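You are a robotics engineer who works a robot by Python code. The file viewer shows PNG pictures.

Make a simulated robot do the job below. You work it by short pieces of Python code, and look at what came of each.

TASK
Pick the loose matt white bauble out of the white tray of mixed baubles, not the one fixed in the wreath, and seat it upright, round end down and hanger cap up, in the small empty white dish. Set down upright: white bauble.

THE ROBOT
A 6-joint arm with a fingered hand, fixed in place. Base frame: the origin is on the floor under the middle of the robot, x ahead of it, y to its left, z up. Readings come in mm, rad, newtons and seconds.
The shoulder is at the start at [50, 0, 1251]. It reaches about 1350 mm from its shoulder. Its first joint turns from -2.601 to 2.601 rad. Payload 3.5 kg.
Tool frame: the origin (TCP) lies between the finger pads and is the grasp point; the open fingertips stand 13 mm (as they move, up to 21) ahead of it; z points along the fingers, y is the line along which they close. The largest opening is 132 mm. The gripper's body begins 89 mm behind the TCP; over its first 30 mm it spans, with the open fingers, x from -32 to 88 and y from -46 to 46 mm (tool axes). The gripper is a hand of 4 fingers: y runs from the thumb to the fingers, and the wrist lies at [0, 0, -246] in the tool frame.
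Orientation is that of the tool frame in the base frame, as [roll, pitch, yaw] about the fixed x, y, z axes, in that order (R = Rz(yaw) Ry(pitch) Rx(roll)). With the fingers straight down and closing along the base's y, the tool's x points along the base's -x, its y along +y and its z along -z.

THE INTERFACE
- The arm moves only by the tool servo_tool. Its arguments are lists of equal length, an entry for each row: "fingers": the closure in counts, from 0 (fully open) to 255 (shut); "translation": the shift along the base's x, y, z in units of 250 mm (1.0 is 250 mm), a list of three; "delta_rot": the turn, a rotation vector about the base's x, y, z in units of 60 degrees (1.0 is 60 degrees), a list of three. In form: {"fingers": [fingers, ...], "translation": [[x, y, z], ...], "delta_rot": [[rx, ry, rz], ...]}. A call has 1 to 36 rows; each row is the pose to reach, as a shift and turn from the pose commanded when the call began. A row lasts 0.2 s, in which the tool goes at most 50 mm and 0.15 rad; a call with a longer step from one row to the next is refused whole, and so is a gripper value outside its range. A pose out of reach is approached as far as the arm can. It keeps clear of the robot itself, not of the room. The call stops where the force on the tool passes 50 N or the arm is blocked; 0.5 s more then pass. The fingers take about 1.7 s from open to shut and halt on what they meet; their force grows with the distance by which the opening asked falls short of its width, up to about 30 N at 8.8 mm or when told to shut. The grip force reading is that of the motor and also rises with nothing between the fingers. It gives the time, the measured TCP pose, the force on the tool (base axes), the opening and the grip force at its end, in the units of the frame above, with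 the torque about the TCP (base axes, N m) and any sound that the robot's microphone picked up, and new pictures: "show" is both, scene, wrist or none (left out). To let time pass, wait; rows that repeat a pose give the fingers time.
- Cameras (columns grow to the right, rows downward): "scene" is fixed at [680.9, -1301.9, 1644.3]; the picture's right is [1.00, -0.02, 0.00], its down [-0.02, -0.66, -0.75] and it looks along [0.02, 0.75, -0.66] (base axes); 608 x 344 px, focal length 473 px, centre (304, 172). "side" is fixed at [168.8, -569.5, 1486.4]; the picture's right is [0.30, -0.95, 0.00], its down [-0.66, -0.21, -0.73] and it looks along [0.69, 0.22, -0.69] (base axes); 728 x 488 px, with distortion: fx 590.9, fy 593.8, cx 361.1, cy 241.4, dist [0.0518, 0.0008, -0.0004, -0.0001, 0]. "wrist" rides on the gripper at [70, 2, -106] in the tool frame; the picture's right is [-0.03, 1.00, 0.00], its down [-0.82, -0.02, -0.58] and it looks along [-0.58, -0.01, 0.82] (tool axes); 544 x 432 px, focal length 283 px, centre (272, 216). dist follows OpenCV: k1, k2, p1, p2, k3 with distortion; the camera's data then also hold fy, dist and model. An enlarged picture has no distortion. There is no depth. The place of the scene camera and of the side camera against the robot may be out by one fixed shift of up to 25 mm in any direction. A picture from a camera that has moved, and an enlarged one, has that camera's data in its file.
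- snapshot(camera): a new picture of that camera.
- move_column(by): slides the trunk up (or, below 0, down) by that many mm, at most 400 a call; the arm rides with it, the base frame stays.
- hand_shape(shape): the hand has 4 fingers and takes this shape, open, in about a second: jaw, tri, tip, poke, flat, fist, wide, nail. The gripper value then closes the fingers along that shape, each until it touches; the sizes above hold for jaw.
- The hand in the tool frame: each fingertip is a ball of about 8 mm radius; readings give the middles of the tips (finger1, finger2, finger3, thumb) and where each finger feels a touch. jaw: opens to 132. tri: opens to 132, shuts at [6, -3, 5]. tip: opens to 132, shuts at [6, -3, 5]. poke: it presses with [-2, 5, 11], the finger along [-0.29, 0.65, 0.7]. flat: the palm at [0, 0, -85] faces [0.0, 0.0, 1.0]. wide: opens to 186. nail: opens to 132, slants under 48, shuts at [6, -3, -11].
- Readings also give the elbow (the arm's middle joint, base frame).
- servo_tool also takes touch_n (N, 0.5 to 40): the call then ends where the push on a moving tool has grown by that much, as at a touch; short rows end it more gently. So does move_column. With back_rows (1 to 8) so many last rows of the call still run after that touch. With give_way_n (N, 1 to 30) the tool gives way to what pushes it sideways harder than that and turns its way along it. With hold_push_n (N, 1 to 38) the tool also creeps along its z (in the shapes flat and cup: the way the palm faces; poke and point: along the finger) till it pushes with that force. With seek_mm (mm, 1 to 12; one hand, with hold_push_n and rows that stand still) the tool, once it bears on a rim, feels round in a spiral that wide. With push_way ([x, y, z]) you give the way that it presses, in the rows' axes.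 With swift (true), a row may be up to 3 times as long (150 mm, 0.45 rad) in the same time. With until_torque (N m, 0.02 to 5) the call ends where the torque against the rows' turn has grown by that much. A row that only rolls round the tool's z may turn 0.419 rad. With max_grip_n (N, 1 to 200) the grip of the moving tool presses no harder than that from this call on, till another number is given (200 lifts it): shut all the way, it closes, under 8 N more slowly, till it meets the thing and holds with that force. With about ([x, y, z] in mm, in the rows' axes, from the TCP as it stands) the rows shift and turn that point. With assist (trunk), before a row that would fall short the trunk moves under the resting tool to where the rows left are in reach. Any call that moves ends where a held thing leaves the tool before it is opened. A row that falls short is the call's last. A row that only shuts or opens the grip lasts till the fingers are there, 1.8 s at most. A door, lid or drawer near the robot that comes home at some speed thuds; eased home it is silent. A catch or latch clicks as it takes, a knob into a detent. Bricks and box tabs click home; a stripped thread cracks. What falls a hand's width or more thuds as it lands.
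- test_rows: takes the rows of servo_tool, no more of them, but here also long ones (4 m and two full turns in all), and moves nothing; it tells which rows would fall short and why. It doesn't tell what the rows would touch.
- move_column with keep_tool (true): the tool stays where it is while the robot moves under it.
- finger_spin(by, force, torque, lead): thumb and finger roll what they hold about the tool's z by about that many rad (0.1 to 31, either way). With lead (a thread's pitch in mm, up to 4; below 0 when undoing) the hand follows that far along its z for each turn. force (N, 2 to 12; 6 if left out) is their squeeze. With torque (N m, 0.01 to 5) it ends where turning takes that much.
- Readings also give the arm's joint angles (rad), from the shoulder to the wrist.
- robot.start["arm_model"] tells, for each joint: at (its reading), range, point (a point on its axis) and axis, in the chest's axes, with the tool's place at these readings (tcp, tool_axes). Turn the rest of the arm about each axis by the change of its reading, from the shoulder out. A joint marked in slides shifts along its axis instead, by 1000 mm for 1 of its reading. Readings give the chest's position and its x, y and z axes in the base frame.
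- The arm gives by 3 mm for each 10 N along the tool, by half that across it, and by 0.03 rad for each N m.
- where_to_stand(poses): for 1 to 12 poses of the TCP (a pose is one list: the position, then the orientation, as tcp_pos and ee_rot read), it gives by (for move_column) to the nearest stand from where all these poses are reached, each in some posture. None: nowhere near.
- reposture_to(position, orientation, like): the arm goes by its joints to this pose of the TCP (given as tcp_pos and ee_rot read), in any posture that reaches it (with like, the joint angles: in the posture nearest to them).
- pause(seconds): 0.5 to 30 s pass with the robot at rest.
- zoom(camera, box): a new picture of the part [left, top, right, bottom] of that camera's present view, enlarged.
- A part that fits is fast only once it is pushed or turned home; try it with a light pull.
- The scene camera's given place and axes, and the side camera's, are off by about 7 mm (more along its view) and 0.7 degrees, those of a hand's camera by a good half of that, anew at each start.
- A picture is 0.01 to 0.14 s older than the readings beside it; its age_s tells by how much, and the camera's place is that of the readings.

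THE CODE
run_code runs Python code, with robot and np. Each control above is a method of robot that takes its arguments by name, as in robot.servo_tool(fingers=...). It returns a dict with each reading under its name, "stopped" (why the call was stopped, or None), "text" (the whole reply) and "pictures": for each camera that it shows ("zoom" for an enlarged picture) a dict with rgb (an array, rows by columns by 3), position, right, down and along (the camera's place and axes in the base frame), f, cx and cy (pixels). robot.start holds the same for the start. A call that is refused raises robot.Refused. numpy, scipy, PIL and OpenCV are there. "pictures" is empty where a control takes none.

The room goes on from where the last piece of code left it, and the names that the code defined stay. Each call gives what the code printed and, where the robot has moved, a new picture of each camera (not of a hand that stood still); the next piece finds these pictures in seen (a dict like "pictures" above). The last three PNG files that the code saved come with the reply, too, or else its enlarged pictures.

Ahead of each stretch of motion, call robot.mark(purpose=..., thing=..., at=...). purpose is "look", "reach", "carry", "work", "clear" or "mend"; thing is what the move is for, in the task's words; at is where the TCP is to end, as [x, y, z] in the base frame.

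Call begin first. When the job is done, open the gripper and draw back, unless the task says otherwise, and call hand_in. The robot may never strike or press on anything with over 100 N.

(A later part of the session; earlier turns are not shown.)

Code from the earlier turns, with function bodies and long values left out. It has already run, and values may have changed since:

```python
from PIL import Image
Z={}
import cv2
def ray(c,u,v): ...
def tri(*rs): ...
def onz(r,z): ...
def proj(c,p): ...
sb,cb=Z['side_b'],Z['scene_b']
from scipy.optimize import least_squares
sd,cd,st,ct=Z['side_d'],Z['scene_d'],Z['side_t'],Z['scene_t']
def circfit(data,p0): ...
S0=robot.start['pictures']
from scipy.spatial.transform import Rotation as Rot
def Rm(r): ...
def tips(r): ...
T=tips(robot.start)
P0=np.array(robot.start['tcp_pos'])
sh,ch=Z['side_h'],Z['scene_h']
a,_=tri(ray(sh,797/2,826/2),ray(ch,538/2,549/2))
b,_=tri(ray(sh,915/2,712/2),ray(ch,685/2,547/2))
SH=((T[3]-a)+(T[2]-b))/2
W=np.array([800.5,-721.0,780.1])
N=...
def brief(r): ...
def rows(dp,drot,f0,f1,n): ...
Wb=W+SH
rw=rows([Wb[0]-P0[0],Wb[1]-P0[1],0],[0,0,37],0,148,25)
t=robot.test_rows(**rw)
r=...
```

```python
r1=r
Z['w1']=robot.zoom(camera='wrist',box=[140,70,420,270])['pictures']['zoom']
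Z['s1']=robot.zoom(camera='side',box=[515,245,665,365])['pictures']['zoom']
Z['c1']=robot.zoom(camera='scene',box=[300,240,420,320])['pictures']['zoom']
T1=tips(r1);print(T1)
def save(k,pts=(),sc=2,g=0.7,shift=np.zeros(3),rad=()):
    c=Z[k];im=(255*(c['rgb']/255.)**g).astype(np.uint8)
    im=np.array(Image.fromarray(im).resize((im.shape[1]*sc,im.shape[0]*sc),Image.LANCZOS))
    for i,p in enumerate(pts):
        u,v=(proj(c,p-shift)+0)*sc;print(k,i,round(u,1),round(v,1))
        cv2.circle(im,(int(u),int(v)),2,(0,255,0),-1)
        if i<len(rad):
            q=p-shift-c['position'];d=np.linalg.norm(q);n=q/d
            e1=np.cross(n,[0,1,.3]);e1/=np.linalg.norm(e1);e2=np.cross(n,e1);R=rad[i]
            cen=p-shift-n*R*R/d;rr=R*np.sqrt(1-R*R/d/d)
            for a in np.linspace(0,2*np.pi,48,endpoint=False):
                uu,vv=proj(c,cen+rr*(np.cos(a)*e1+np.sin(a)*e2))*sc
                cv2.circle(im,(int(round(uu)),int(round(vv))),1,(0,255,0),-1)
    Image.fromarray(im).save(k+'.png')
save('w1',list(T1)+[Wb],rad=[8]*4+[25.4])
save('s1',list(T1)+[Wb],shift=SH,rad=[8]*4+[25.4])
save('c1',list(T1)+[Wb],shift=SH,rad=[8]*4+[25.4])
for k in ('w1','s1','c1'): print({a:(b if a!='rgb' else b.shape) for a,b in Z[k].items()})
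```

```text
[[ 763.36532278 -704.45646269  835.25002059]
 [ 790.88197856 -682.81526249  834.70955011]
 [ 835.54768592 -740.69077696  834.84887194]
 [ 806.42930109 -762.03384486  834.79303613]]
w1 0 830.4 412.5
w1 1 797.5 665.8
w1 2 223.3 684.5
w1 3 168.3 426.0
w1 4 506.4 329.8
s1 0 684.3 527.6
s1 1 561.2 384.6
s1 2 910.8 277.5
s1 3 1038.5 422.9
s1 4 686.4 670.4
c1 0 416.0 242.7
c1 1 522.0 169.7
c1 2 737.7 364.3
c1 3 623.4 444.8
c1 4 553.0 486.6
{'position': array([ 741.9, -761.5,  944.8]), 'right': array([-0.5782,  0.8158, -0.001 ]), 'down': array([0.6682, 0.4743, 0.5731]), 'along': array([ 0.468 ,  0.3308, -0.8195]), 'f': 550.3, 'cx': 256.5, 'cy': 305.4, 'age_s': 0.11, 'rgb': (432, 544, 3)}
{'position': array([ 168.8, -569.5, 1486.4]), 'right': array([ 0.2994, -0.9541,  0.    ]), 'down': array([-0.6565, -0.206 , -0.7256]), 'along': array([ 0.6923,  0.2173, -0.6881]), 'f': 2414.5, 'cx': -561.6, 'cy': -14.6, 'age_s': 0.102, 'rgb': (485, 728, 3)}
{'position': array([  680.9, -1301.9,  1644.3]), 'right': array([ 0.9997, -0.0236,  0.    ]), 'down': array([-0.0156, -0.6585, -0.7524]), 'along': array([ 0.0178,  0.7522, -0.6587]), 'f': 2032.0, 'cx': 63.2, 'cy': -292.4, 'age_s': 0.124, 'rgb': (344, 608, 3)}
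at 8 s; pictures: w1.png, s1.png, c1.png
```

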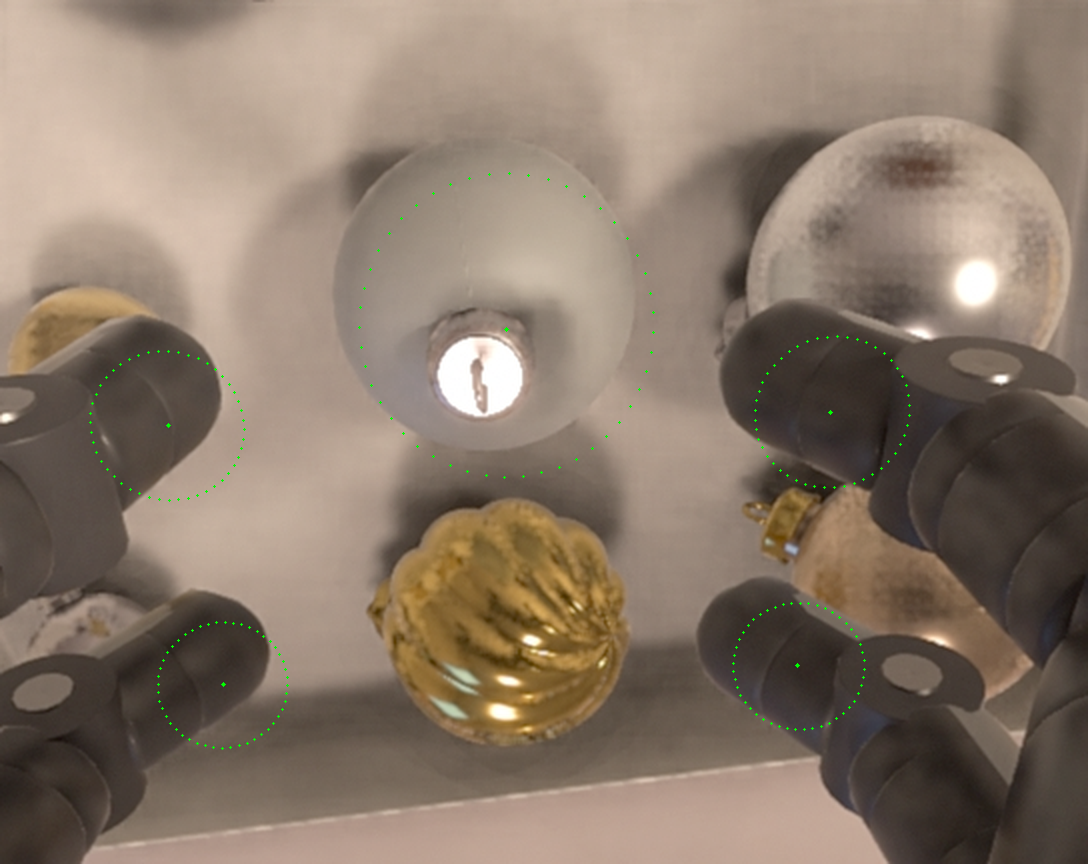

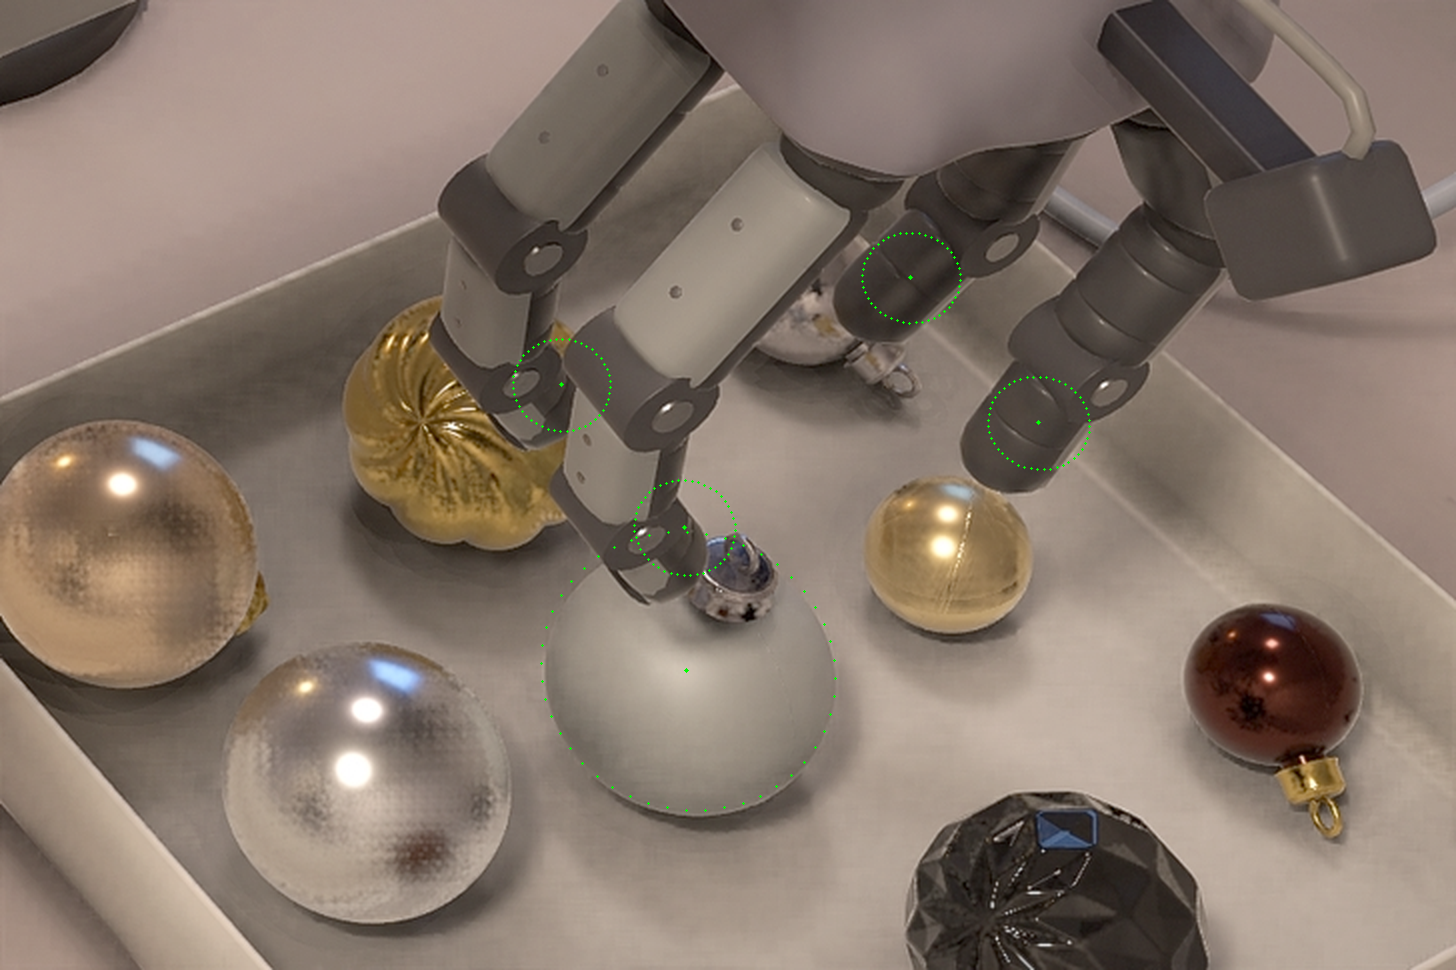

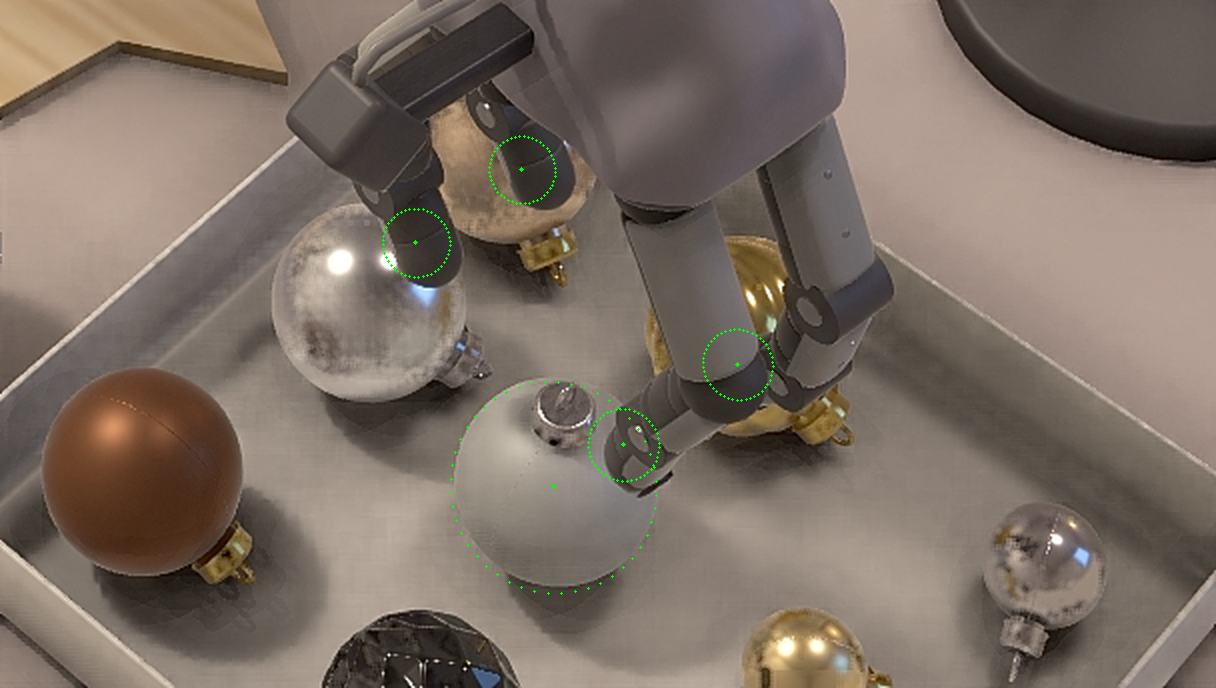

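```python
from scipy import ndimage as ndi
Z['w1b']=robot.zoom(camera='wrist',box=[0,0,544,432])['pictures']['zoom']
def sphere_outline(c,dirn,ang,n=72):
    e1=np.cross(dirn,[0,1,.3]);e1/=np.linalg.norm(e1);e2=np.cross(dirn,e1)
    a=np.linspace(0,2*np.pi,n,endpoint=False)
    D=np.cos(ang)*dirn+np.sin(ang)*(np.cos(a)[:,None]*e1+np.sin(a)[:,None]*e2)
    z=D@c['along']
    return np.c_[c['cx']+c['f']*(D@c['right'])/z,c['cy']+c['f']*(D@c['down'])/z]
def fit_sphere(c,u,v,rpx,w=5):
    im=ndi.gaussian_filter(c['rgb'].astype(float),(0.8,0.8,0))
    o,d=ray(c,u,v);ang=rpx/c['f']*(d@c['along'])**1.3
    for it in range(3):
        P=sphere_outline(c,d,ang,120);cen=P.mean(0);E=[]
        for p in P:
            nn=(p-cen)/np.linalg.norm(p-cen);s=np.arange(-w,w+.01,.25);Q=p+s[:,None]*nn
            if Q[:,0].min()<1 or Q[:,1].min()<1 or Q[:,0].max()>im.shape[1]-2 or Q[:,1].max()>im.shape[0]-2: continue
            val=np.stack([ndi.map_coordinates(im[...,k],[Q[:,1]-.5,Q[:,0]-.5],order=1) for k in range(3)],1)
            g=np.linalg.norm(np.gradient(val,axis=0),axis=1);E.append(Q[g.argmax()])
        Ds=np.array([ray(c,*e)[1] for e in E])
        def res(p): return (np.arccos(np.clip(Ds@ray(c,p[0],p[1])[1],-1,1))-p[2]/c['f'])*c['f']
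        s=least_squares(res,[u,v,ang*c['f']],loss='cauchy',f_scale=.5);u,v=s.x[:2];ang=s.x[2]/c['f'];d=ray(c,u,v)[1];w=max(2.5,w-1.5)
    return u,v,ang,np.median(abs(s.fun))
OB=[] # (camera kind, cam dict, name, u, v, sigma px, angular radius)
def adds(kind,c,name,u,v,rp):
    uu,vv,ang,m=fit_sphere(c,u,v,rp);print(kind,name,round(uu,1),round(vv,1),round(ang,4),round(m,2));OB.append((kind,c,name,uu,vv,1.0,ang))
for n,a,b in [('white',(370,237,84),(274.5,178,57.5)),('silver',(175,300,85),(167,74,56)),('sgold',(524,163,49),(417,286,37)),('gold',(243,84,78),(382,94,56))]:
    adds('side',sb,n,*a);adds('scene',cb,n,*b)
adds('wrist',Z['w1'],'white',242.5,148,76);adds('wrist',Z['w1'],'silver',453,138,80);adds('wrist',Z['w1'],'gold',253,310,60)
adds('side',Z['s1'],'dred',636,342,42);adds('wrist',Z['w1b'],'dred',85,84,26)
adds('side',st,'brown',350,350,46);adds('scene',ct,'brown',168,208,33)
```

```text
side white 368.7 237.6 0.0261 0.27
scene white 274.4 176.8 0.024 0.2
side silver 174.3 300.0 0.0271 0.16
scene silver 167.2 74.2 0.0234 0.19
side sgold 523.9 163.8 0.0147 0.26
scene sgold 416.0 286.0 0.0144 0.25
side gold 241.7 84.6 0.0249 0.77
scene gold 381.9 94.7 0.0227 1.05
wrist white 242.3 149.5 0.1312 0.24
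wrist silver 450.9 140.9 0.125 0.24
wrist gold 253.9 311.6 0.1112 0.76
side dred 635.8 341.7 0.0144 0.21
wrist dred 86.5 85.9 0.0645 0.14
side brown 350.1 349.6 0.0278 0.16
scene brown 168.0 207.9 0.0238 0.22
at 8 s; pictures: 038_zoom.png
```

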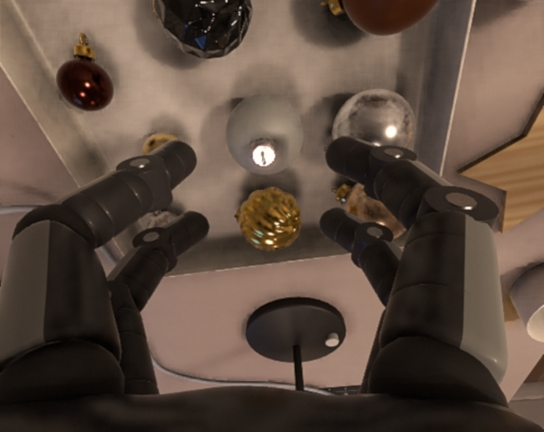

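```python
Z['s1t']=robot.zoom(camera='side',box=[560,255,660,325])['pictures']['zoom']
Z['c1t']=robot.zoom(camera='scene',box=[325,245,405,302])['pictures']['zoom']
save('s1t',g=0.55);save('c1t',g=0.55)
Z['w1c']=robot.zoom(camera='wrist',box=[0,110,544,330])['pictures']['zoom'];save('w1c',g=0.55)
for k in ('s1t','c1t','w1c'): print({a:(b if a!='rgb' else b.shape) for a,b in Z[k].items() if a in('f','cx','cy','rgb')})
```

```text
{'f': 4139.5, 'cx': -1361.9, 'cy': -94.0, 'rgb': (485, 728, 3)}
{'f': 2852.0, 'cx': -64.1, 'cy': -440.6, 'rgb': (344, 608, 3)}
{'f': 283.2, 'cx': 272.0, 'cy': 216.0, 'rgb': (432, 544, 3)}
at 8 s; pictures: s1t.png, c1t.png, w1c.png
```

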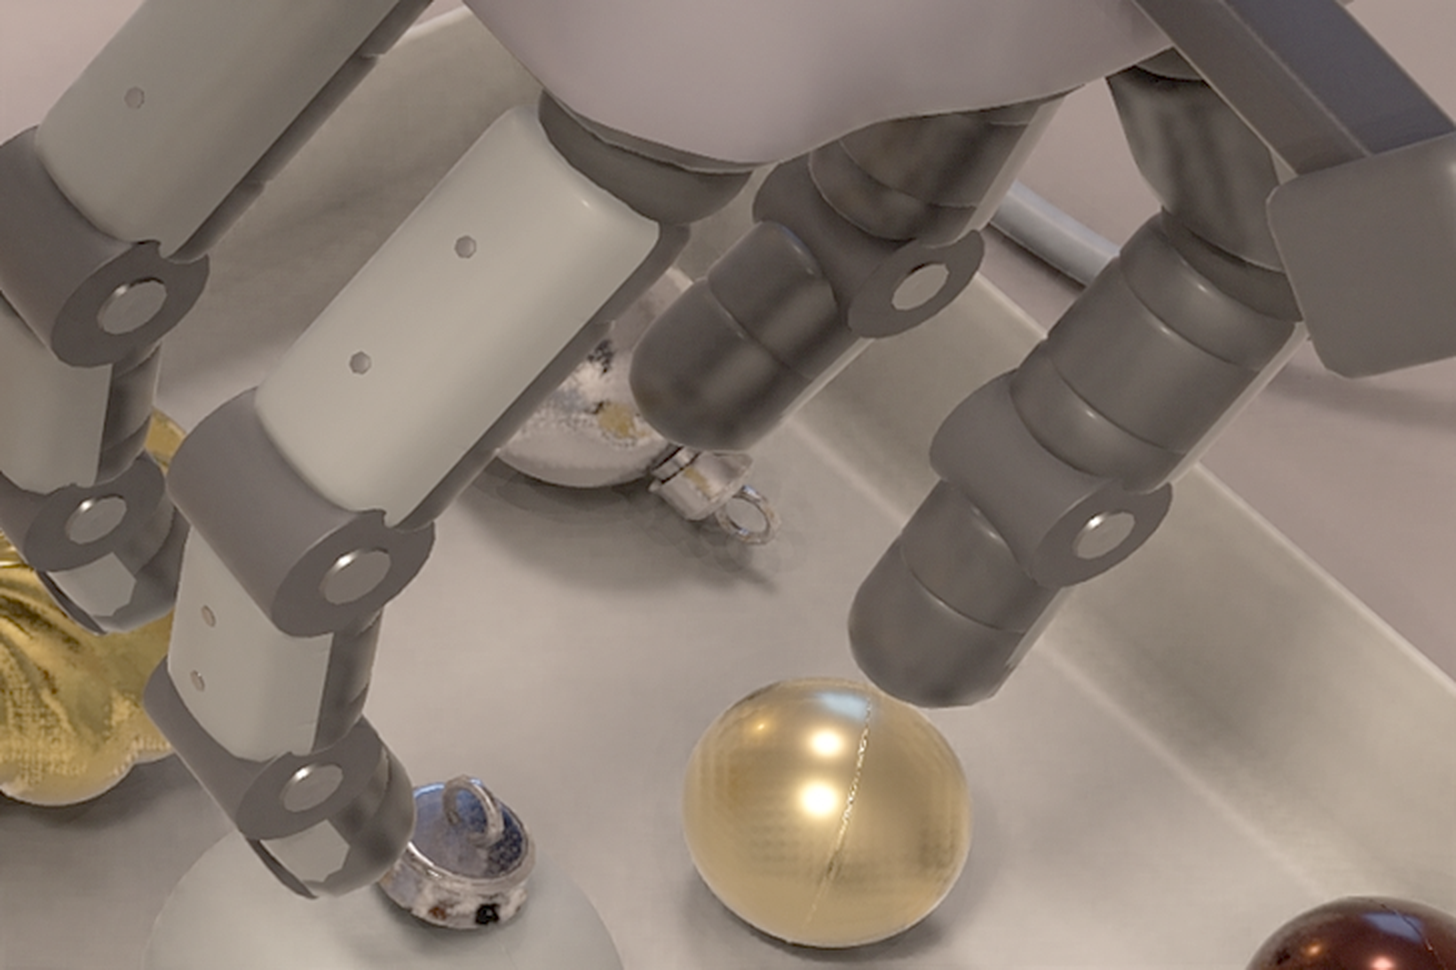

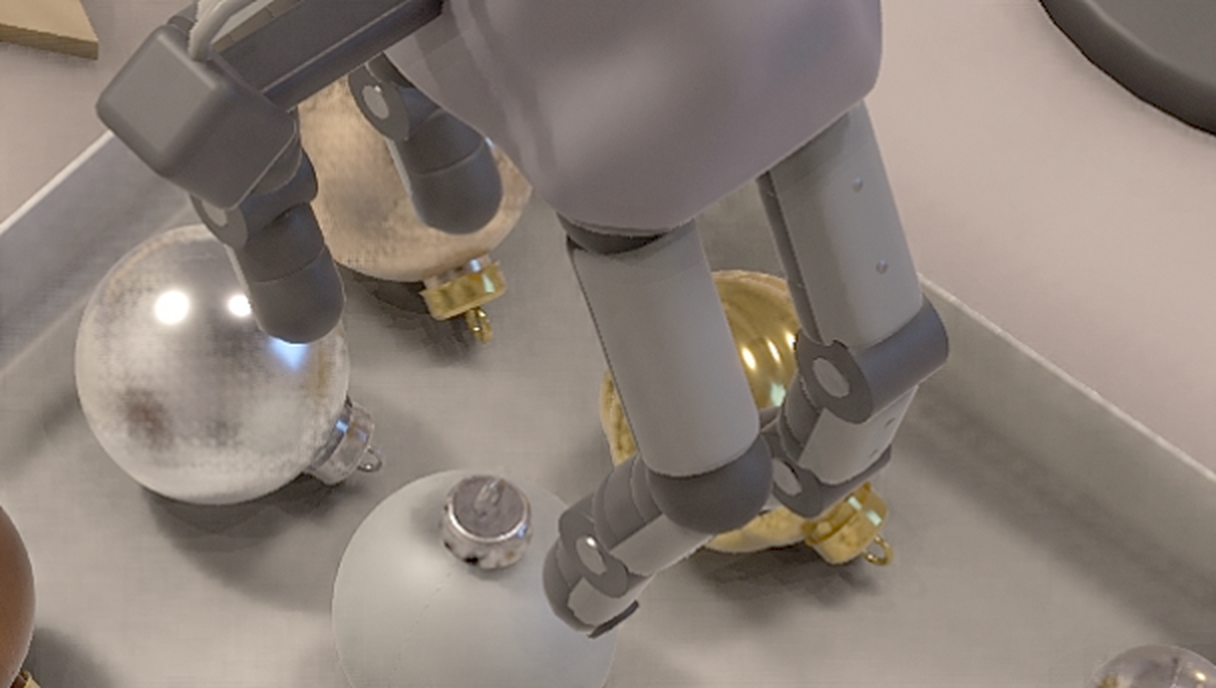

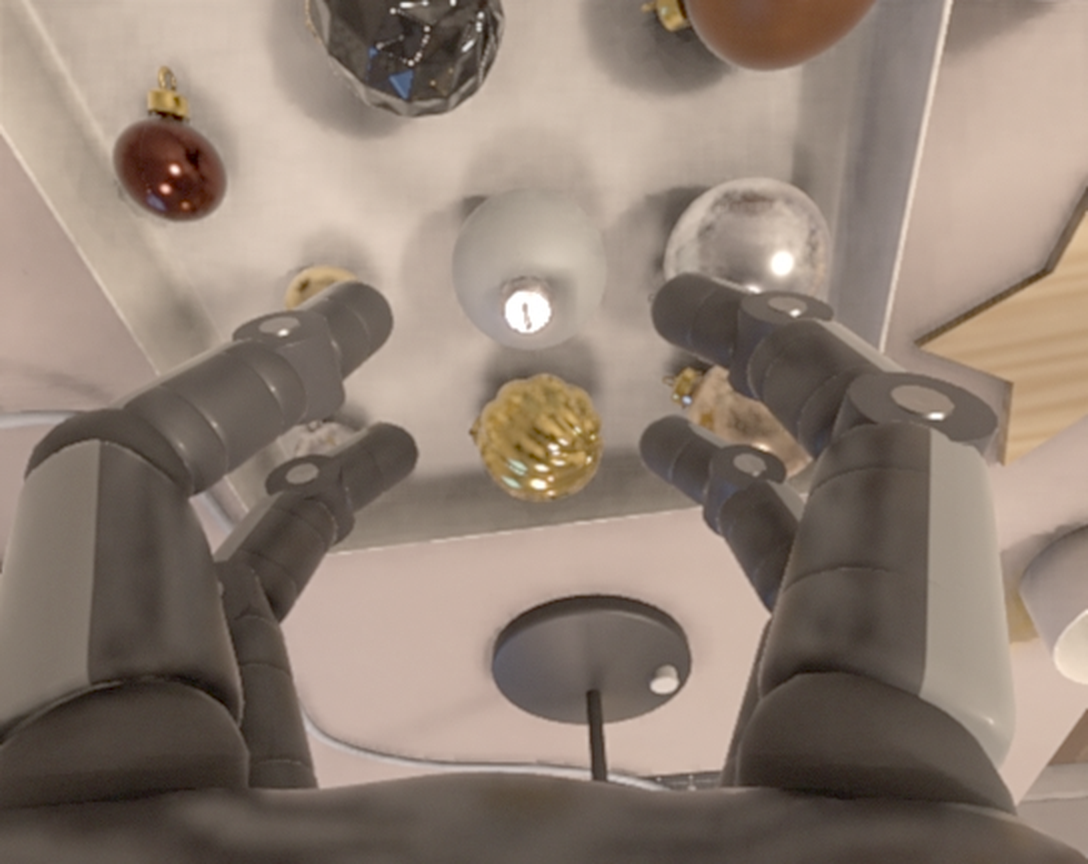

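```python
HB=[] # hand observations: kind, cam, reading, part, index, u, v, sigma
def ah(kind,k,rd,part,L,s=1.0,sc=2):
    c=Z[k] if isinstance(k,str) else k
    for i,uv in L.items(): HB.append((kind,c,rd,part,i,uv[0]/sc,uv[1]/sc,s))
ah('side','s1t',r1,'dip',{0:(314,786),1:(96,519),2:(920,288),3:(1104,535)},1.5)
ah('side','s1t',r1,'pip',{0:(357,576),1:(132,306)},1.5)
ah('side','s1t',r1,'tip',{0:(335,818),2:(710,372),3:(930,628)},4)
ah('scene','c1t',r1,'dip',{0:(214,213),1:(375,100),2:(787,478),3:(591,554)},1.5)
ah('scene','c1t',r1,'pip',{2:(831,378)},1.5)
ah('scene','c1t',r1,'tip',{0:(297,296),1:(456,187),3:(590,584)},3)
ah('wrist','w1',r1,'dip',{0:(985,362),1:(911,672),2:(43,690),3:(5,403)},1.5)
ah('wrist','w1',r1,'tip',{0:(797,375),1:(760,640),2:(205,655),3:(146,392)},4)
ah('wrist','w1c',r1,'pip',{0:(921,402)},1.5)
ah('side','side_h',robot.start,'tip0',{0:(109,680),1:(246,577),2:(915,712),3:(797,826)},3)
ah('scene','scene_h',robot.start,'tip0',{2:(685,547),3:(538,549)},3)
SX=[1,-1,-1,1];SY=[1,1,-1,-1]
names=sorted({o[2] for o in OB})
init={'white':W,'silver':N['silver'][0],'gold':N['gold'][0],'sgold':N['sgold'][0],'brown':N['brown'][0],'dred':[820,-840,770]}
KI={'scene':0,'side':1,'wrist':2}
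def corr(kind,c,x):
    A=np.array([c['right'],c['down'],c['along']],float).T
    U,_,Vt=np.linalg.svd(A);A=U@Vt
    i=3+6*KI[kind];pos=np.array(c['position'],float)+A@x[i:i+3]
    if kind!='wrist': pos=pos+x[:3]
    A2=A@Rot.from_rotvec(np.radians(x[i+3:i+6])).as_matrix()
    d=dict(c);d.update(position=pos,right=A2[:,0],down=A2[:,1],along=A2[:,2]);return d
def res(x):
    out=list(x[:3]/15)
    for k in (3,9): out+=list(x[k:k+3]/[3.5,3.5,6])+list(x[k+3:k+6]/.4)
    out+=list(x[15:18]/2.5)+list(x[18:21]/.25)
    g=x[21:29]
    out+=[(g[6]-36.2)/1.,(g[7]-5)/1.]
    for kind,c,rd,part,i,u,v,s in HB:
        if part=='dip': p=[18*SX[i]+g[0],SY[i]*g[1],g[2]]
        elif part=='pip': p=[18*SX[i]+g[3],SY[i]*g[4],g[5]]
        elif part=='tip': p=[18*SX[i],SY[i]*g[6],g[7]]
        else: p=[18*SX[i],SY[i]*74,5.2]
        out+=list((proj(corr(kind,c,x),np.array(rd['tcp_pos'])+Rm(rd)@p)-[u,v])/s)
    for kind,c,n,u,v,s,ang in OB:
        j=29+4*names.index(n);cc=corr(kind,c,x);p=x[j:j+3]
        out+=list((proj(cc,p)-[u,v])/(s*(2.5 if n=='gold' else 1)))
        out.append((np.arcsin(x[j+3]/np.linalg.norm(p-cc['position']))-ang)*c['f']/(3 if n=='gold' else .7))
    return np.array(out)
x0=np.r_[SH,np.zeros(18),[9,48,-8,10,62,-35,36.2,5],np.concatenate([np.r_[np.array(init[n])+SH,20] for n in names])]
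s=least_squares(res,x0);X=s.x;cov=np.linalg.inv(s.jac.T@s.jac);sg=np.sqrt(np.diag(cov))
print('rms',np.sqrt(np.mean(s.fun**2)),abs(s.fun).max())
print('shift',X[:3].round(1),'scene',X[3:9].round(2),'side',X[9:15].round(2),'wrist',X[15:21].round(2))
print('finger',X[21:29].round(1))
B={}
for i,n in enumerate(names):
    j=29+4*i;B[n]=X[j:j+4];print(n,X[j:j+4].round(1),sg[j:j+4].round(1),'tool',(Rm(r1).T@(X[j:j+3]-r1['tcp_pos'])).round(1))
sdc,cdc=corr('side',sd,X),corr('scene',cd,X)
print('rim',circfit([(sdc,[(189,232),(533,228),(361,103),(350,359),(240,139),(482,139),(240,322),(480,323)]),(cdc,[(176,146),(391,145),(283,72),(283,217),(210,91),(355,91),(210,198),(356,199)])],[740,-400,790,45]))
print('floor',circfit([(sdc,[(361,216),(230,300),(493,297),(280,236),(442,236)]),(cdc,[(283,146),(210,171),(355,175),(245,152),(322,153)])],[740,-400,750,35]))
print('cap',tri(ray(corr('side',Z['s1t'],X),469/2,836/2),ray(corr('scene',Z['c1t'],X),487/2,510/2),ray(corr('wrist',Z['w1'],X),481/2,375/2)))
```

```text
rms 2.1004896663112866 9.72927076057374
shift [ -1.    2.4 -12.3] scene [ 0.11  0.44  0.36 -0.35 -0.11  0.37] side [-0.36  0.22  0.41 -0.3   0.36 -0.35] wrist [ 0.6   4.35 -2.65  0.13  0.55  0.09]
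finger [  7.2  47.8 -11.3   7.9  54.3 -44.9  36.1   5.7]
brown [ 694.4 -719.8  767.6   24.8] [0.8 0.6 1.4 0.3] tool [81.9 64.9 72.5]
dred [ 837.6 -832.6  757.    14.7] [1.8 1.  2.5 0.3] tool [  35.  -111.2   83. ]
gold [ 848.5 -684.2  767.    24.6] [1.  0.7 1.6 0.7] tool [-62.7   0.9  72.6]
sgold [ 851.  -774.2  757.5   14.9] [0.7 0.5 1.3 0.2] tool [-10.8 -72.6  82.3]
silver [ 753.5 -670.9  767.8   25.1] [0.5 0.4 1.1 0.2] tool [ 5.3 68.6 72. ]
white [ 796.1 -725.9  767.6   25.1] [0.5 0.4 1.2 0.2] tool [ 4.2 -1.  72.2]
rim (array([ 758.9, -371.8,  779.1,   49.9]), array([-0.2,  0.1, -0.7,  0.2, -0.2, -0.1, -0.1,  0.2, -0.2,  0.3,  0.4,
       -0.4, -0.4,  0.9,  0.5, -0.3]))
floor (array([ 758.9, -371.6,  740. ,   39.9]), array([-1.2, -0.6,  0.4, -0.7, -0.5,  0.4,  0.3,  1.3, -0.5,  1.1]))
cap (array([ 796.1, -726.2,  799.7]), [0.3, 0.2, 0.1])
at 8 s; pictures: none, as the robot has not moved
```

```python
f=s.fun[23:]
for i,h in enumerate(HB): print(h[0],h[3],h[4],(f[2*i:2*i+2]).round(1))
f=f[2*len(HB):]
for i,o in enumerate(OB): print(o[0],o[2],f[3*i:3*i+3].round(1))
for k in ('w1','w1c','w1b'):
    c=Z[k];print(k,(Rm(r1).T@(c['position']-np.array(r1['tcp_pos']))).round(1),(Rm(r1).T@c['along']).round(4),(Rm(r1).T@c['right']).round(4))
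c=S0['wrist'];print((Rm(robot.start).T@(c['position']-P0)).round(1),(Rm(robot.start).T@c['along']).round(4),(Rm(robot.start).T@c['right']).round(4))
```

```text
side dip 0 [-0.5 -1.6]
side dip 1 [ 2.3 -0.2]
side dip 2 [-7.1  0.8]
side dip 3 [7.3 1.3]
side pip 0 [-2.4 -0.4]
side pip 1 [0.2 1.4]
side tip 0 [-1.1 -1.2]
side tip 2 [0.3 1.1]
side tip 3 [ 0.  -0.1]
scene dip 0 [ 2.1 -2.3]
scene dip 1 [0.9 0.6]
scene dip 2 [-4.6 -4.5]
scene dip 3 [7.3 9.4]
scene pip 2 [-3.3 -3.4]
scene tip 0 [-0.6 -1. ]
scene tip 1 [-1.3 -0.3]
scene tip 3 [-0.6 -2.1]
wrist dip 0 [-1.5  3.1]
wrist dip 1 [-0.2 -0.6]
wrist dip 2 [ 9.7 -0.1]
wrist dip 3 [-9.4 -2.3]
wrist tip 0 [ 1.2 -0. ]
wrist tip 1 [ 1.3 -0.6]
wrist tip 2 [ 1.5 -0.9]
wrist tip 3 [ 1.7 -0.2]
wrist pip 0 [ 0.8 -0.2]
side tip0 0 [-0.1 -0.4]
side tip0 1 [-0.6 -0.3]
side tip0 2 [0.5 0.6]
side tip0 3 [0.5 0.1]
scene tip0 2 [ 0.2 -0.1]
scene tip0 3 [ 0.7 -0. ]
side white [ 0.2 -0.3  0.3]
scene white [-0.2  0.6  0.1]
side silver [0.2 0.  0.4]
scene silver [-0.5  0.3  0.2]
side sgold [-0.2 -0.6  0. ]
scene sgold [-0.6  0.7 -0. ]
side gold [-0.1 -0.4  0. ]
scene gold [-0.2  0.1  0.2]
wrist white [ 0.5  0.2 -0.4]
wrist silver [ 0.1  0.5 -0.6]
wrist gold [-0.1 -0.3 -0.2]
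side dred [ 0.4 -0.  -0.1]
wrist dred [0.5 0.2 0.1]
side brown [ 0.   0.1 -0.1]
scene brown [ 0.1 -0.1  0.1]
w1 [  69.6    3.  -104.7] [-0.5762 -0.0157  0.8172] [-2.700e-02  9.996e-01  3.000e-04]
w1c [  69.6    3.  -104.7] [-0.5762 -0.0157  0.8172] [-2.700e-02  9.996e-01  3.000e-04]
w1b [  69.6    3.  -104.7] [-0.5762 -0.0157  0.8172] [-2.700e-02  9.996e-01  3.000e-04]
[  70.2    3.2 -106.5] [-0.5793 -0.014   0.8149] [-2.460e-02  9.997e-01 -3.000e-04]
at 8 s; pictures: none, as the robot has not moved
```

```python
res_old=res
def res(x):
    out=list(x[:3]/15)
    for k in (3,9): out+=list(x[k:k+3]/[3.5,3.5,6])+list(x[k+3:k+6]/.4)
    out+=list(x[15:18]/2.5)+list(x[18:21]/.25)
    g=x[21:29]
    out+=[(g[6]-36.2)/1.,(g[7]-5)/1.]
    for kind,c,rd,part,i,u,v,s in HB:
        if part=='dip': p=[18*SX[i]+g[0],SY[i]*g[1],g[2]] if i!=3 else x[-3:]
        elif part=='pip': p=[18*SX[i]+g[3],SY[i]*g[4],g[5]]
        elif part=='tip': p=[18*SX[i],SY[i]*g[6],g[7]]
        else: p=[18*SX[i],SY[i]*74,5.2]
        out+=list((proj(corr(kind,c,x),np.array(rd['tcp_pos'])+Rm(rd)@p)-[u,v])/s)
    for kind,c,n,u,v,s,ang in OB:
        j=29+4*names.index(n);cc=corr(kind,c,x);p=x[j:j+3]
        out+=list((proj(cc,p)-[u,v])/(s*(2.5 if n=='gold' else 1)))
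        out.append((np.arcsin(x[j+3]/np.linalg.norm(p-cc['position']))-ang)*c['f']/(3 if n=='gold' else .7))
    return np.array(out)
def solve(x0):
    global X,B,s
    s=least_squares(res,x0);X=s.x;cov=np.linalg.inv(s.jac.T@s.jac);sg=np.sqrt(np.diag(cov))
    print('rms',np.sqrt(np.mean(s.fun**2)),abs(s.fun).max())
    print('shift',X[:3].round(1),'scene',X[3:9].round(2),'side',X[9:15].round(2),'wrist',X[15:21].round(2))
    print('finger',X[21:29].round(1),X[-3:].round(1))
    B={}
    for i,n in enumerate(names):
        j=29+4*i;B[n]=X[j:j+4];print(n,X[j:j+4].round(1),sg[j:j+4].round(1),'tool',(Rm(r1).T@(X[j:j+3]-r1['tcp_pos'])).round(1))
    sdc,cdc=corr('side',sd,X),corr('scene',cd,X)
    print('rim',circfit([(sdc,[(189,232),(533,228),(361,103),(350,359),(240,139),(482,139),(240,322),(480,323)]),(cdc,[(176,146),(391,145),(283,72),(283,217),(210,91),(355,91),(210,198),(356,199)])],[740,-400,790,45]))
    print('floor',circfit([(sdc,[(361,216),(230,300),(493,297),(280,236),(442,236)]),(cdc,[(283,146),(210,171),(355,175),(245,152),(322,153)])],[740,-400,750,35]))
    print('cap',tri(ray(corr('side',Z['s1t'],X),469/2,836/2),ray(corr('scene',Z['c1t'],X),487/2,510/2),ray(corr('wrist',Z['w1'],X),481/2,375/2)))
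solve(np.r_[X,25,-48,-11])
```

```text
rms 0.5488233984143781 1.6822336169819512
shift [ -3.9   1.7 -15.7] scene [-0.32 -1.32  3.55 -0.26  0.05  0.38] side [ 1.64  1.07  1.18  0.07  0.27 -0.33] wrist [ 2.85  3.72 -2.48 -0.11  0.24  0.16]
finger [  8.1  49.1 -12.2   8.7  54.9 -45.7  36.    5.3] [ 26.6 -41.5 -15.6]
brown [ 693.8 -719.   769.    24.7] [0.8 0.6 1.4 0.3] tool [81.9 66.  71.1]
dred [ 835.4 -830.6  759.8   14.5] [1.7 1.  2.4 0.3] tool [  35.6 -108.3   80.2]
gold [ 847.4 -683.6  768.7   24.5] [1.  0.7 1.6 0.7] tool [-62.2   2.1  70.8]
sgold [ 849.8 -773.1  759.3   14.8] [0.7 0.5 1.3 0.2] tool [-10.4 -70.9  80.5]
silver [ 752.9 -670.3  769.1   24.9] [0.5 0.4 1.1 0.2] tool [ 5.4 69.4 70.7]
white [ 795.1 -725.   769.3   24.9] [0.5 0.4 1.2 0.2] tool [ 4.5  0.4 70.5]
rim (array([ 758.8, -372.2,  780.5,   49.8]), array([-0.3,  0.1, -0.6,  0.5, -0.2, -0.1, -0. ,  0.4, -0.4,  0.3,  0.4,
       -0.5, -0.5,  0.9,  0.4, -0.4]))
floor (array([ 759. , -371.9,  741.6,   39.8]), array([-1.1, -0.6,  0.4, -0.7, -0.6,  0.4,  0.3,  1.3, -0.5,  1.1]))
cap (array([ 794.9, -725.3,  801.3]), [0.2, 0.1, 0.1])
at 8 s; pictures: none, as the robot has not moved
```

```python
robot.mark(purpose='reach',thing='loose matt white bauble',at=[795.1,-725.0,784.8])
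r=robot.servo_tool(**rows([-4.1,-2.6,0],[0,0,0],148,167,3));brief(r)
r=robot.move_column(by=-55,touch_n=3);print(r['text'])
r2=r;T2=tips(r2)
Z['w2']=robot.zoom(camera='wrist',box=[140,100,420,320])['pictures']['zoom']
Z['s2']=robot.zoom(camera='side',box=[525,275,645,365])['pictures']['zoom']
Z['c2']=robot.zoom(camera='scene',box=[310,260,400,325])['pictures']['zoom']
def savec(kind,k,pts,rad,g=0.6):
    Z[k+'_c']=corr(kind,Z[k],X);save(k+'_c',pts,rad=rad,g=g)
for kind,k in(('wrist','w2'),('side','s2'),('scene','c2')): savec(kind,k,list(T2)+[B['white'][:3]],[8]*4+[25])
```

```text
stopped None
time_s 8.9
tcp_pos [795.8, -724.3, 840.2]
ee_rot [-3.141, -0.004, -2.498]
force [0.5, 0.4, -0.5]
ft_torque [-0.03, 0.01, -0.04]
grip_width 46.4
finger_force 0.0
fingertips [[18.5, 29.9, 5.1], [-17.7, 29.6, 4.5], [-18.4, -30.3, 4.6], [17.9, -30.4, 5.2]]
joint angles [0.77, 0.0, 0.279, 0.279, -0.003, -1.573, -2.983]
time_s: 12.8
tcp_pos: [796.4, -723.9, 784.8]
ee_rot: [-3.141, -0.004, -2.498]
force: [0.8, 0.5, -0.9]
ft_torque: [0.02, -0.01, -0.01]
grip_width: 46.7
finger_force: 0.0
shape: jaw
fingertips: [[17.8, 30.8, 5.3], [-18.4, 30.8, 6.1], [-18.3, -31.0, 4.8], [17.9, -30.4, 5.2]]
joint angles: [0.77, 0.0, 0.279, 0.279, -0.003, -1.573, -2.983]
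elbow: [724.3, -654.4, 1030.2]
trunk travel left (down, up): [-696.0, 274.0]
chest position: [-1.1, 0.6, 1031.8]
chest axes: [[1.0, 0.0, 0.0], [0.0, 1.0, 0.0], [0.0, 0.0, 1.0]]
w2_c 0 754.1 216.6
w2_c 1 726.0 473.0
w2_c 2 255.8 490.9
w2_c 3 209.0 232.2
w2_c 4 485.8 309.9
s2_c 0 622.3 683.0
s2_c 1 468.6 487.2
s2_c 2 851.6 368.5
s2_c 3 1007.6 564.4
s2_c 4 727.7 581.0
c2_c 0 436.0 292.0
c2_c 1 568.6 200.9
c2_c 2 783.1 401.3
c2_c 3 646.6 500.9
c2_c 4 597.1 381.8
at 13 s; pictures: scene, wrist, side, w2_c.png, s2_c.png, c2_c.png
```

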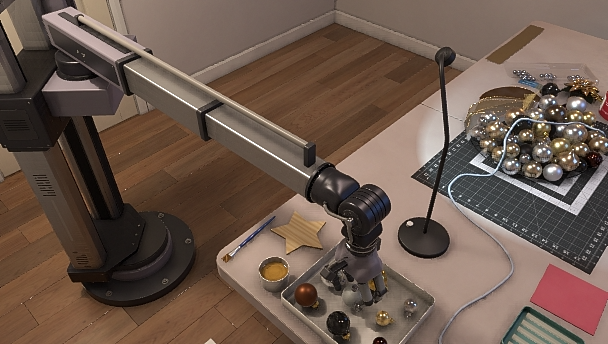

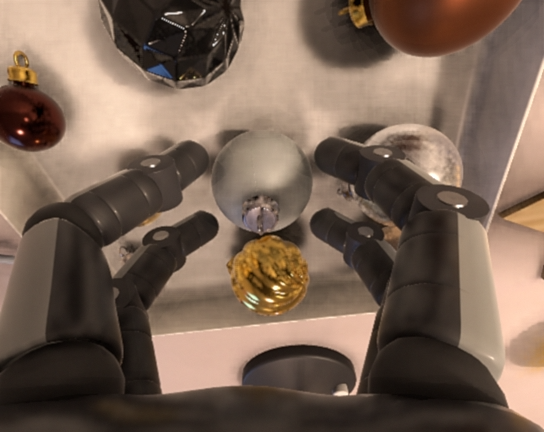

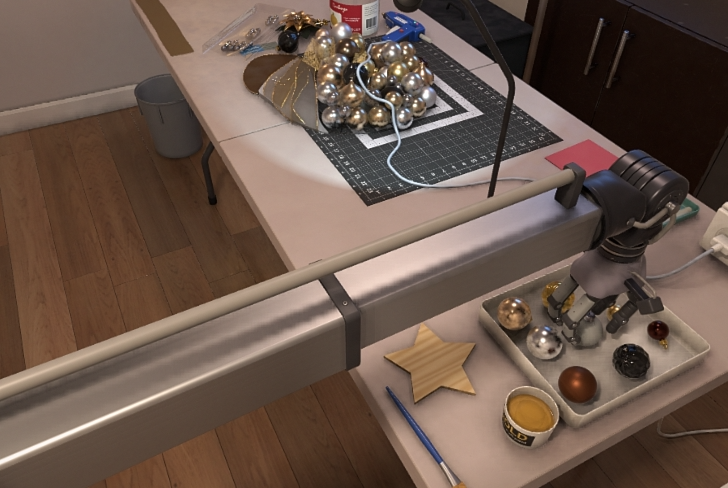

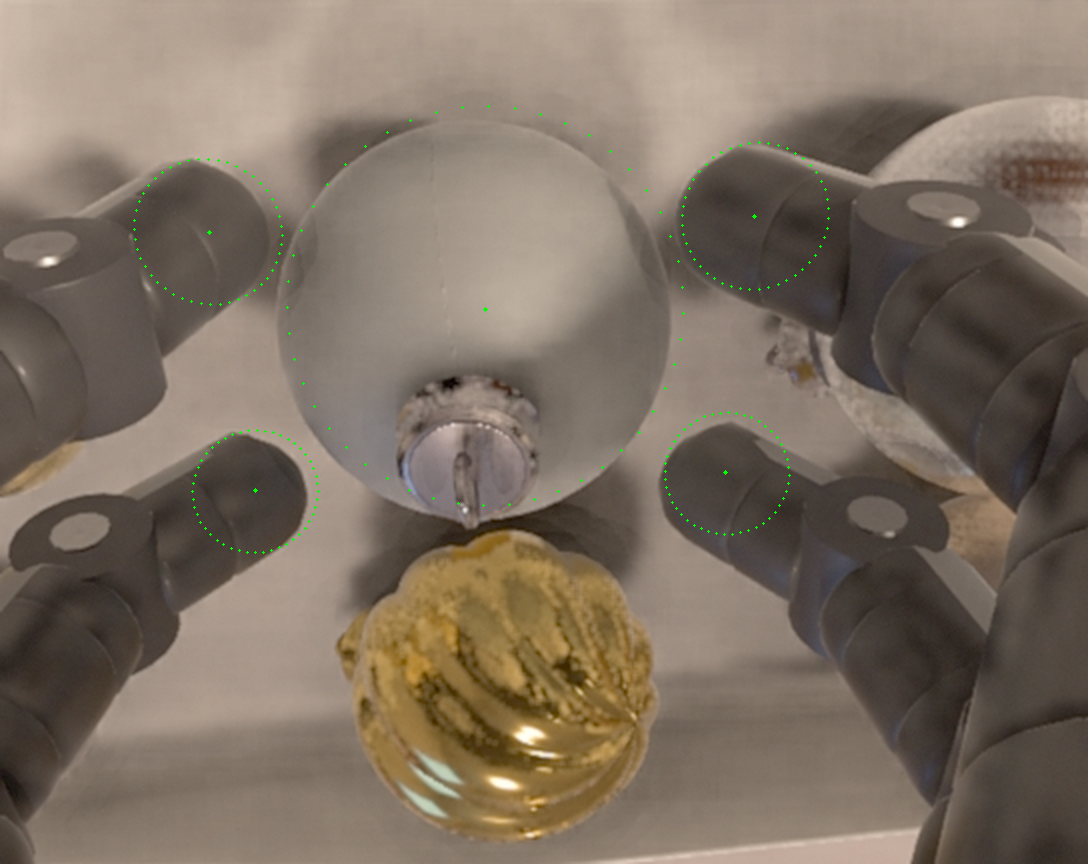

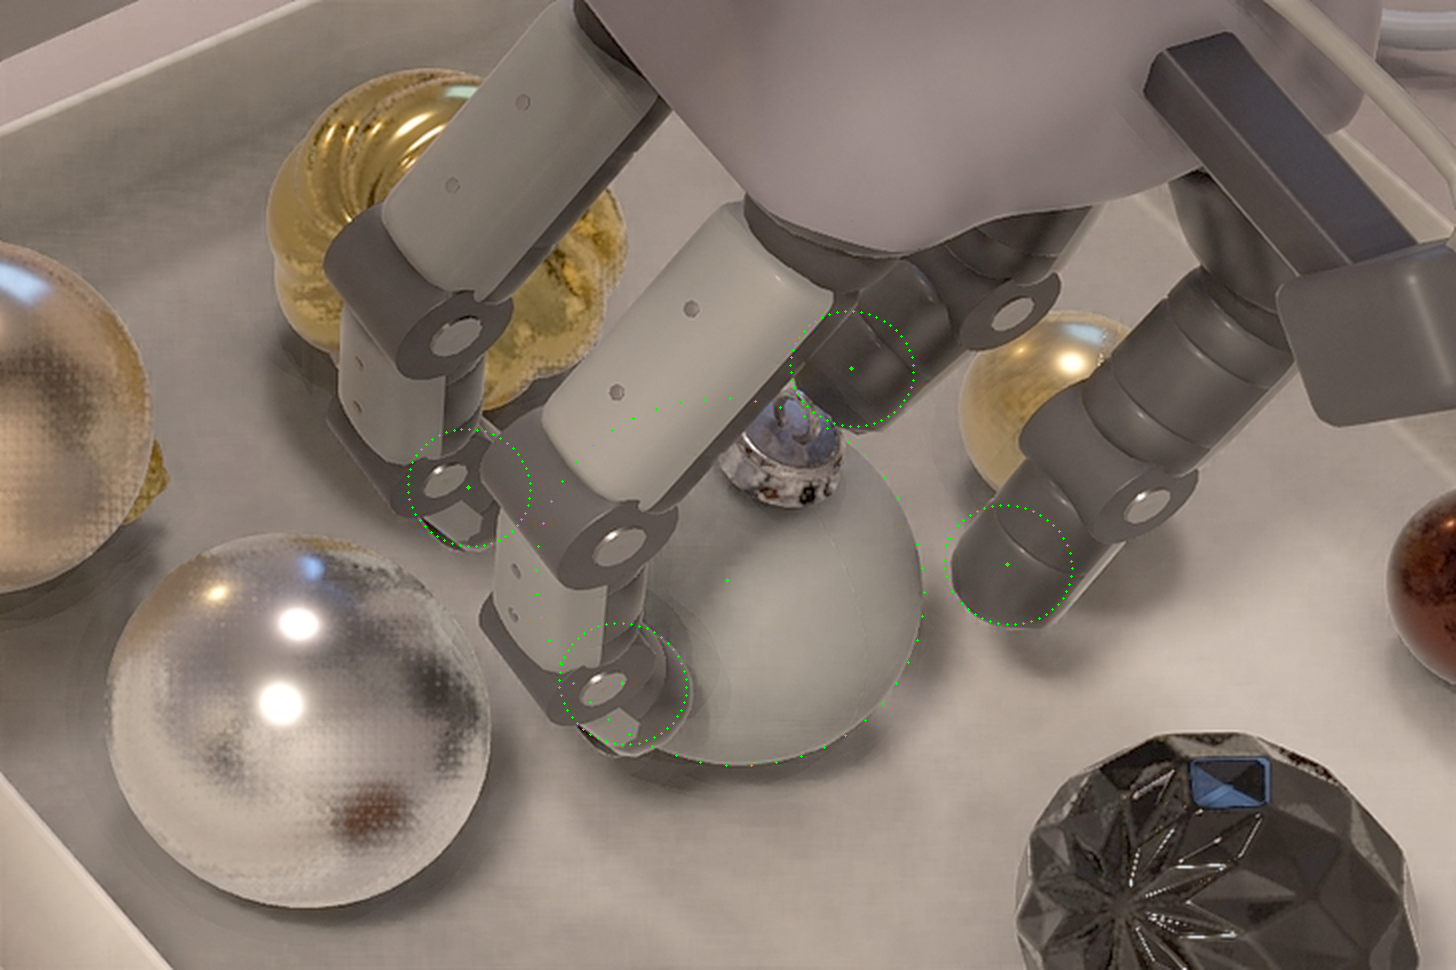

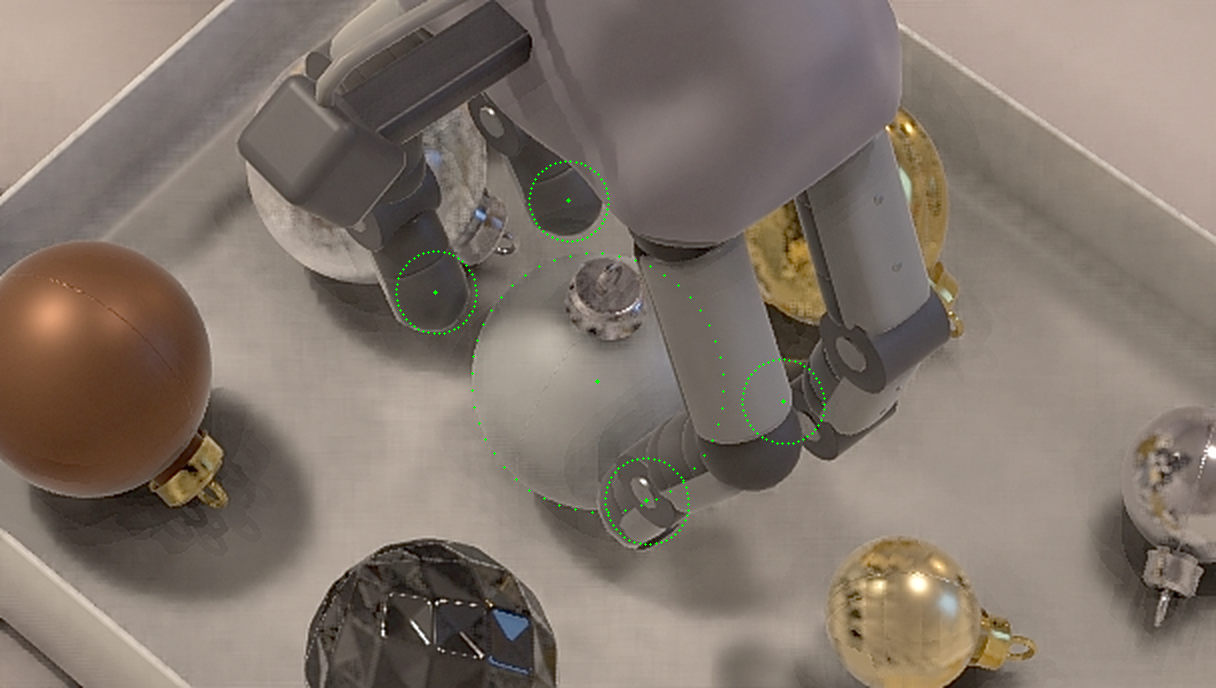

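```python
wc1=corr('wrist',Z['w1'],X);R1=Rm(r1)
WT={k:R1.T@wc1[k] for k in('right','down','along')};WT['position']=R1.T@(wc1['position']-np.array(r1['tcp_pos']))
def toolcam(c):
    d=dict(c);d.update(WT);return d
def inhand(c,u,v,rp):
    tc=toolcam(c);u,v,ang,m=fit_sphere(tc,u,v,rp);o,d=ray(tc,u,v);return (o+d*24.9/np.sin(ang)).round(1),round(u,1),round(v,1),round(m,2)
print('before',inhand(Z['w2'],237,160,98))
print('cap',onz(ray(toolcam(Z['w2']),468/2,466/2),15.5-32).round(1))
r=robot.servo_tool(fingers=[255]*3,translation=[[0,0,0]]*3,delta_rot=[[0,0,0]]*3,max_grip_n=5);print(r['text'])
r3=r
Z['w3']=robot.zoom(camera='wrist',box=[140,100,420,320])['pictures']['zoom'];save('w3')
print('after',inhand(Z['w3'],237,160,98))
```

```text
before (array([ 0.4, -0.3, 15.8]), np.float64(237.4), np.float64(162.0), np.float64(0.31))
cap [  1.3  -0.2 -16.5]
time_s: 14.4
tcp_pos: [796.3, -723.7, 785.1]
ee_rot: [-3.141, -0.003, -2.498]
force: [-0.4, -0.1, 2.7]
mean force: [0.06, 0.2, 1.13]
ft_torque: [0.06, 0.0, 0.0]
grip_width: 30.5
finger_force: 4.8
shape: jaw
fingertips: [[18.1, 21.1, 5.6], [-17.8, 21.4, 5.2], [-18.6, -21.9, 5.5], [18.8, -21.0, 5.7]]
touch: [[14.4, 19.9, 7.7], [-15.0, 18.1, 7.8], [-15.3, -18.1, 8.3], [15.3, -16.8, 7.2]]
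joint angles: [0.77, 0.0, 0.279, 0.279, -0.003, -1.573, -2.983]
elbow: [724.3, -654.4, 1030.2]
joints allow a turn about the tool's z of: [5.934, 0.0]
trunk travel left (down, up): [-696.0, 274.0]
chest position: [-1.2, 0.7, 1031.8]
chest axes: [[1.0, 0.0, 0.0001], [0.0, 1.0, -0.0002], [-0.0001, 0.0002, 1.0]]
after (array([-0.1,  0.5, 16.4]), np.float64(240.8), np.float64(162.7), np.float64(0.44))
at 14 s; pictures: scene, wrist, side, w3.png
```

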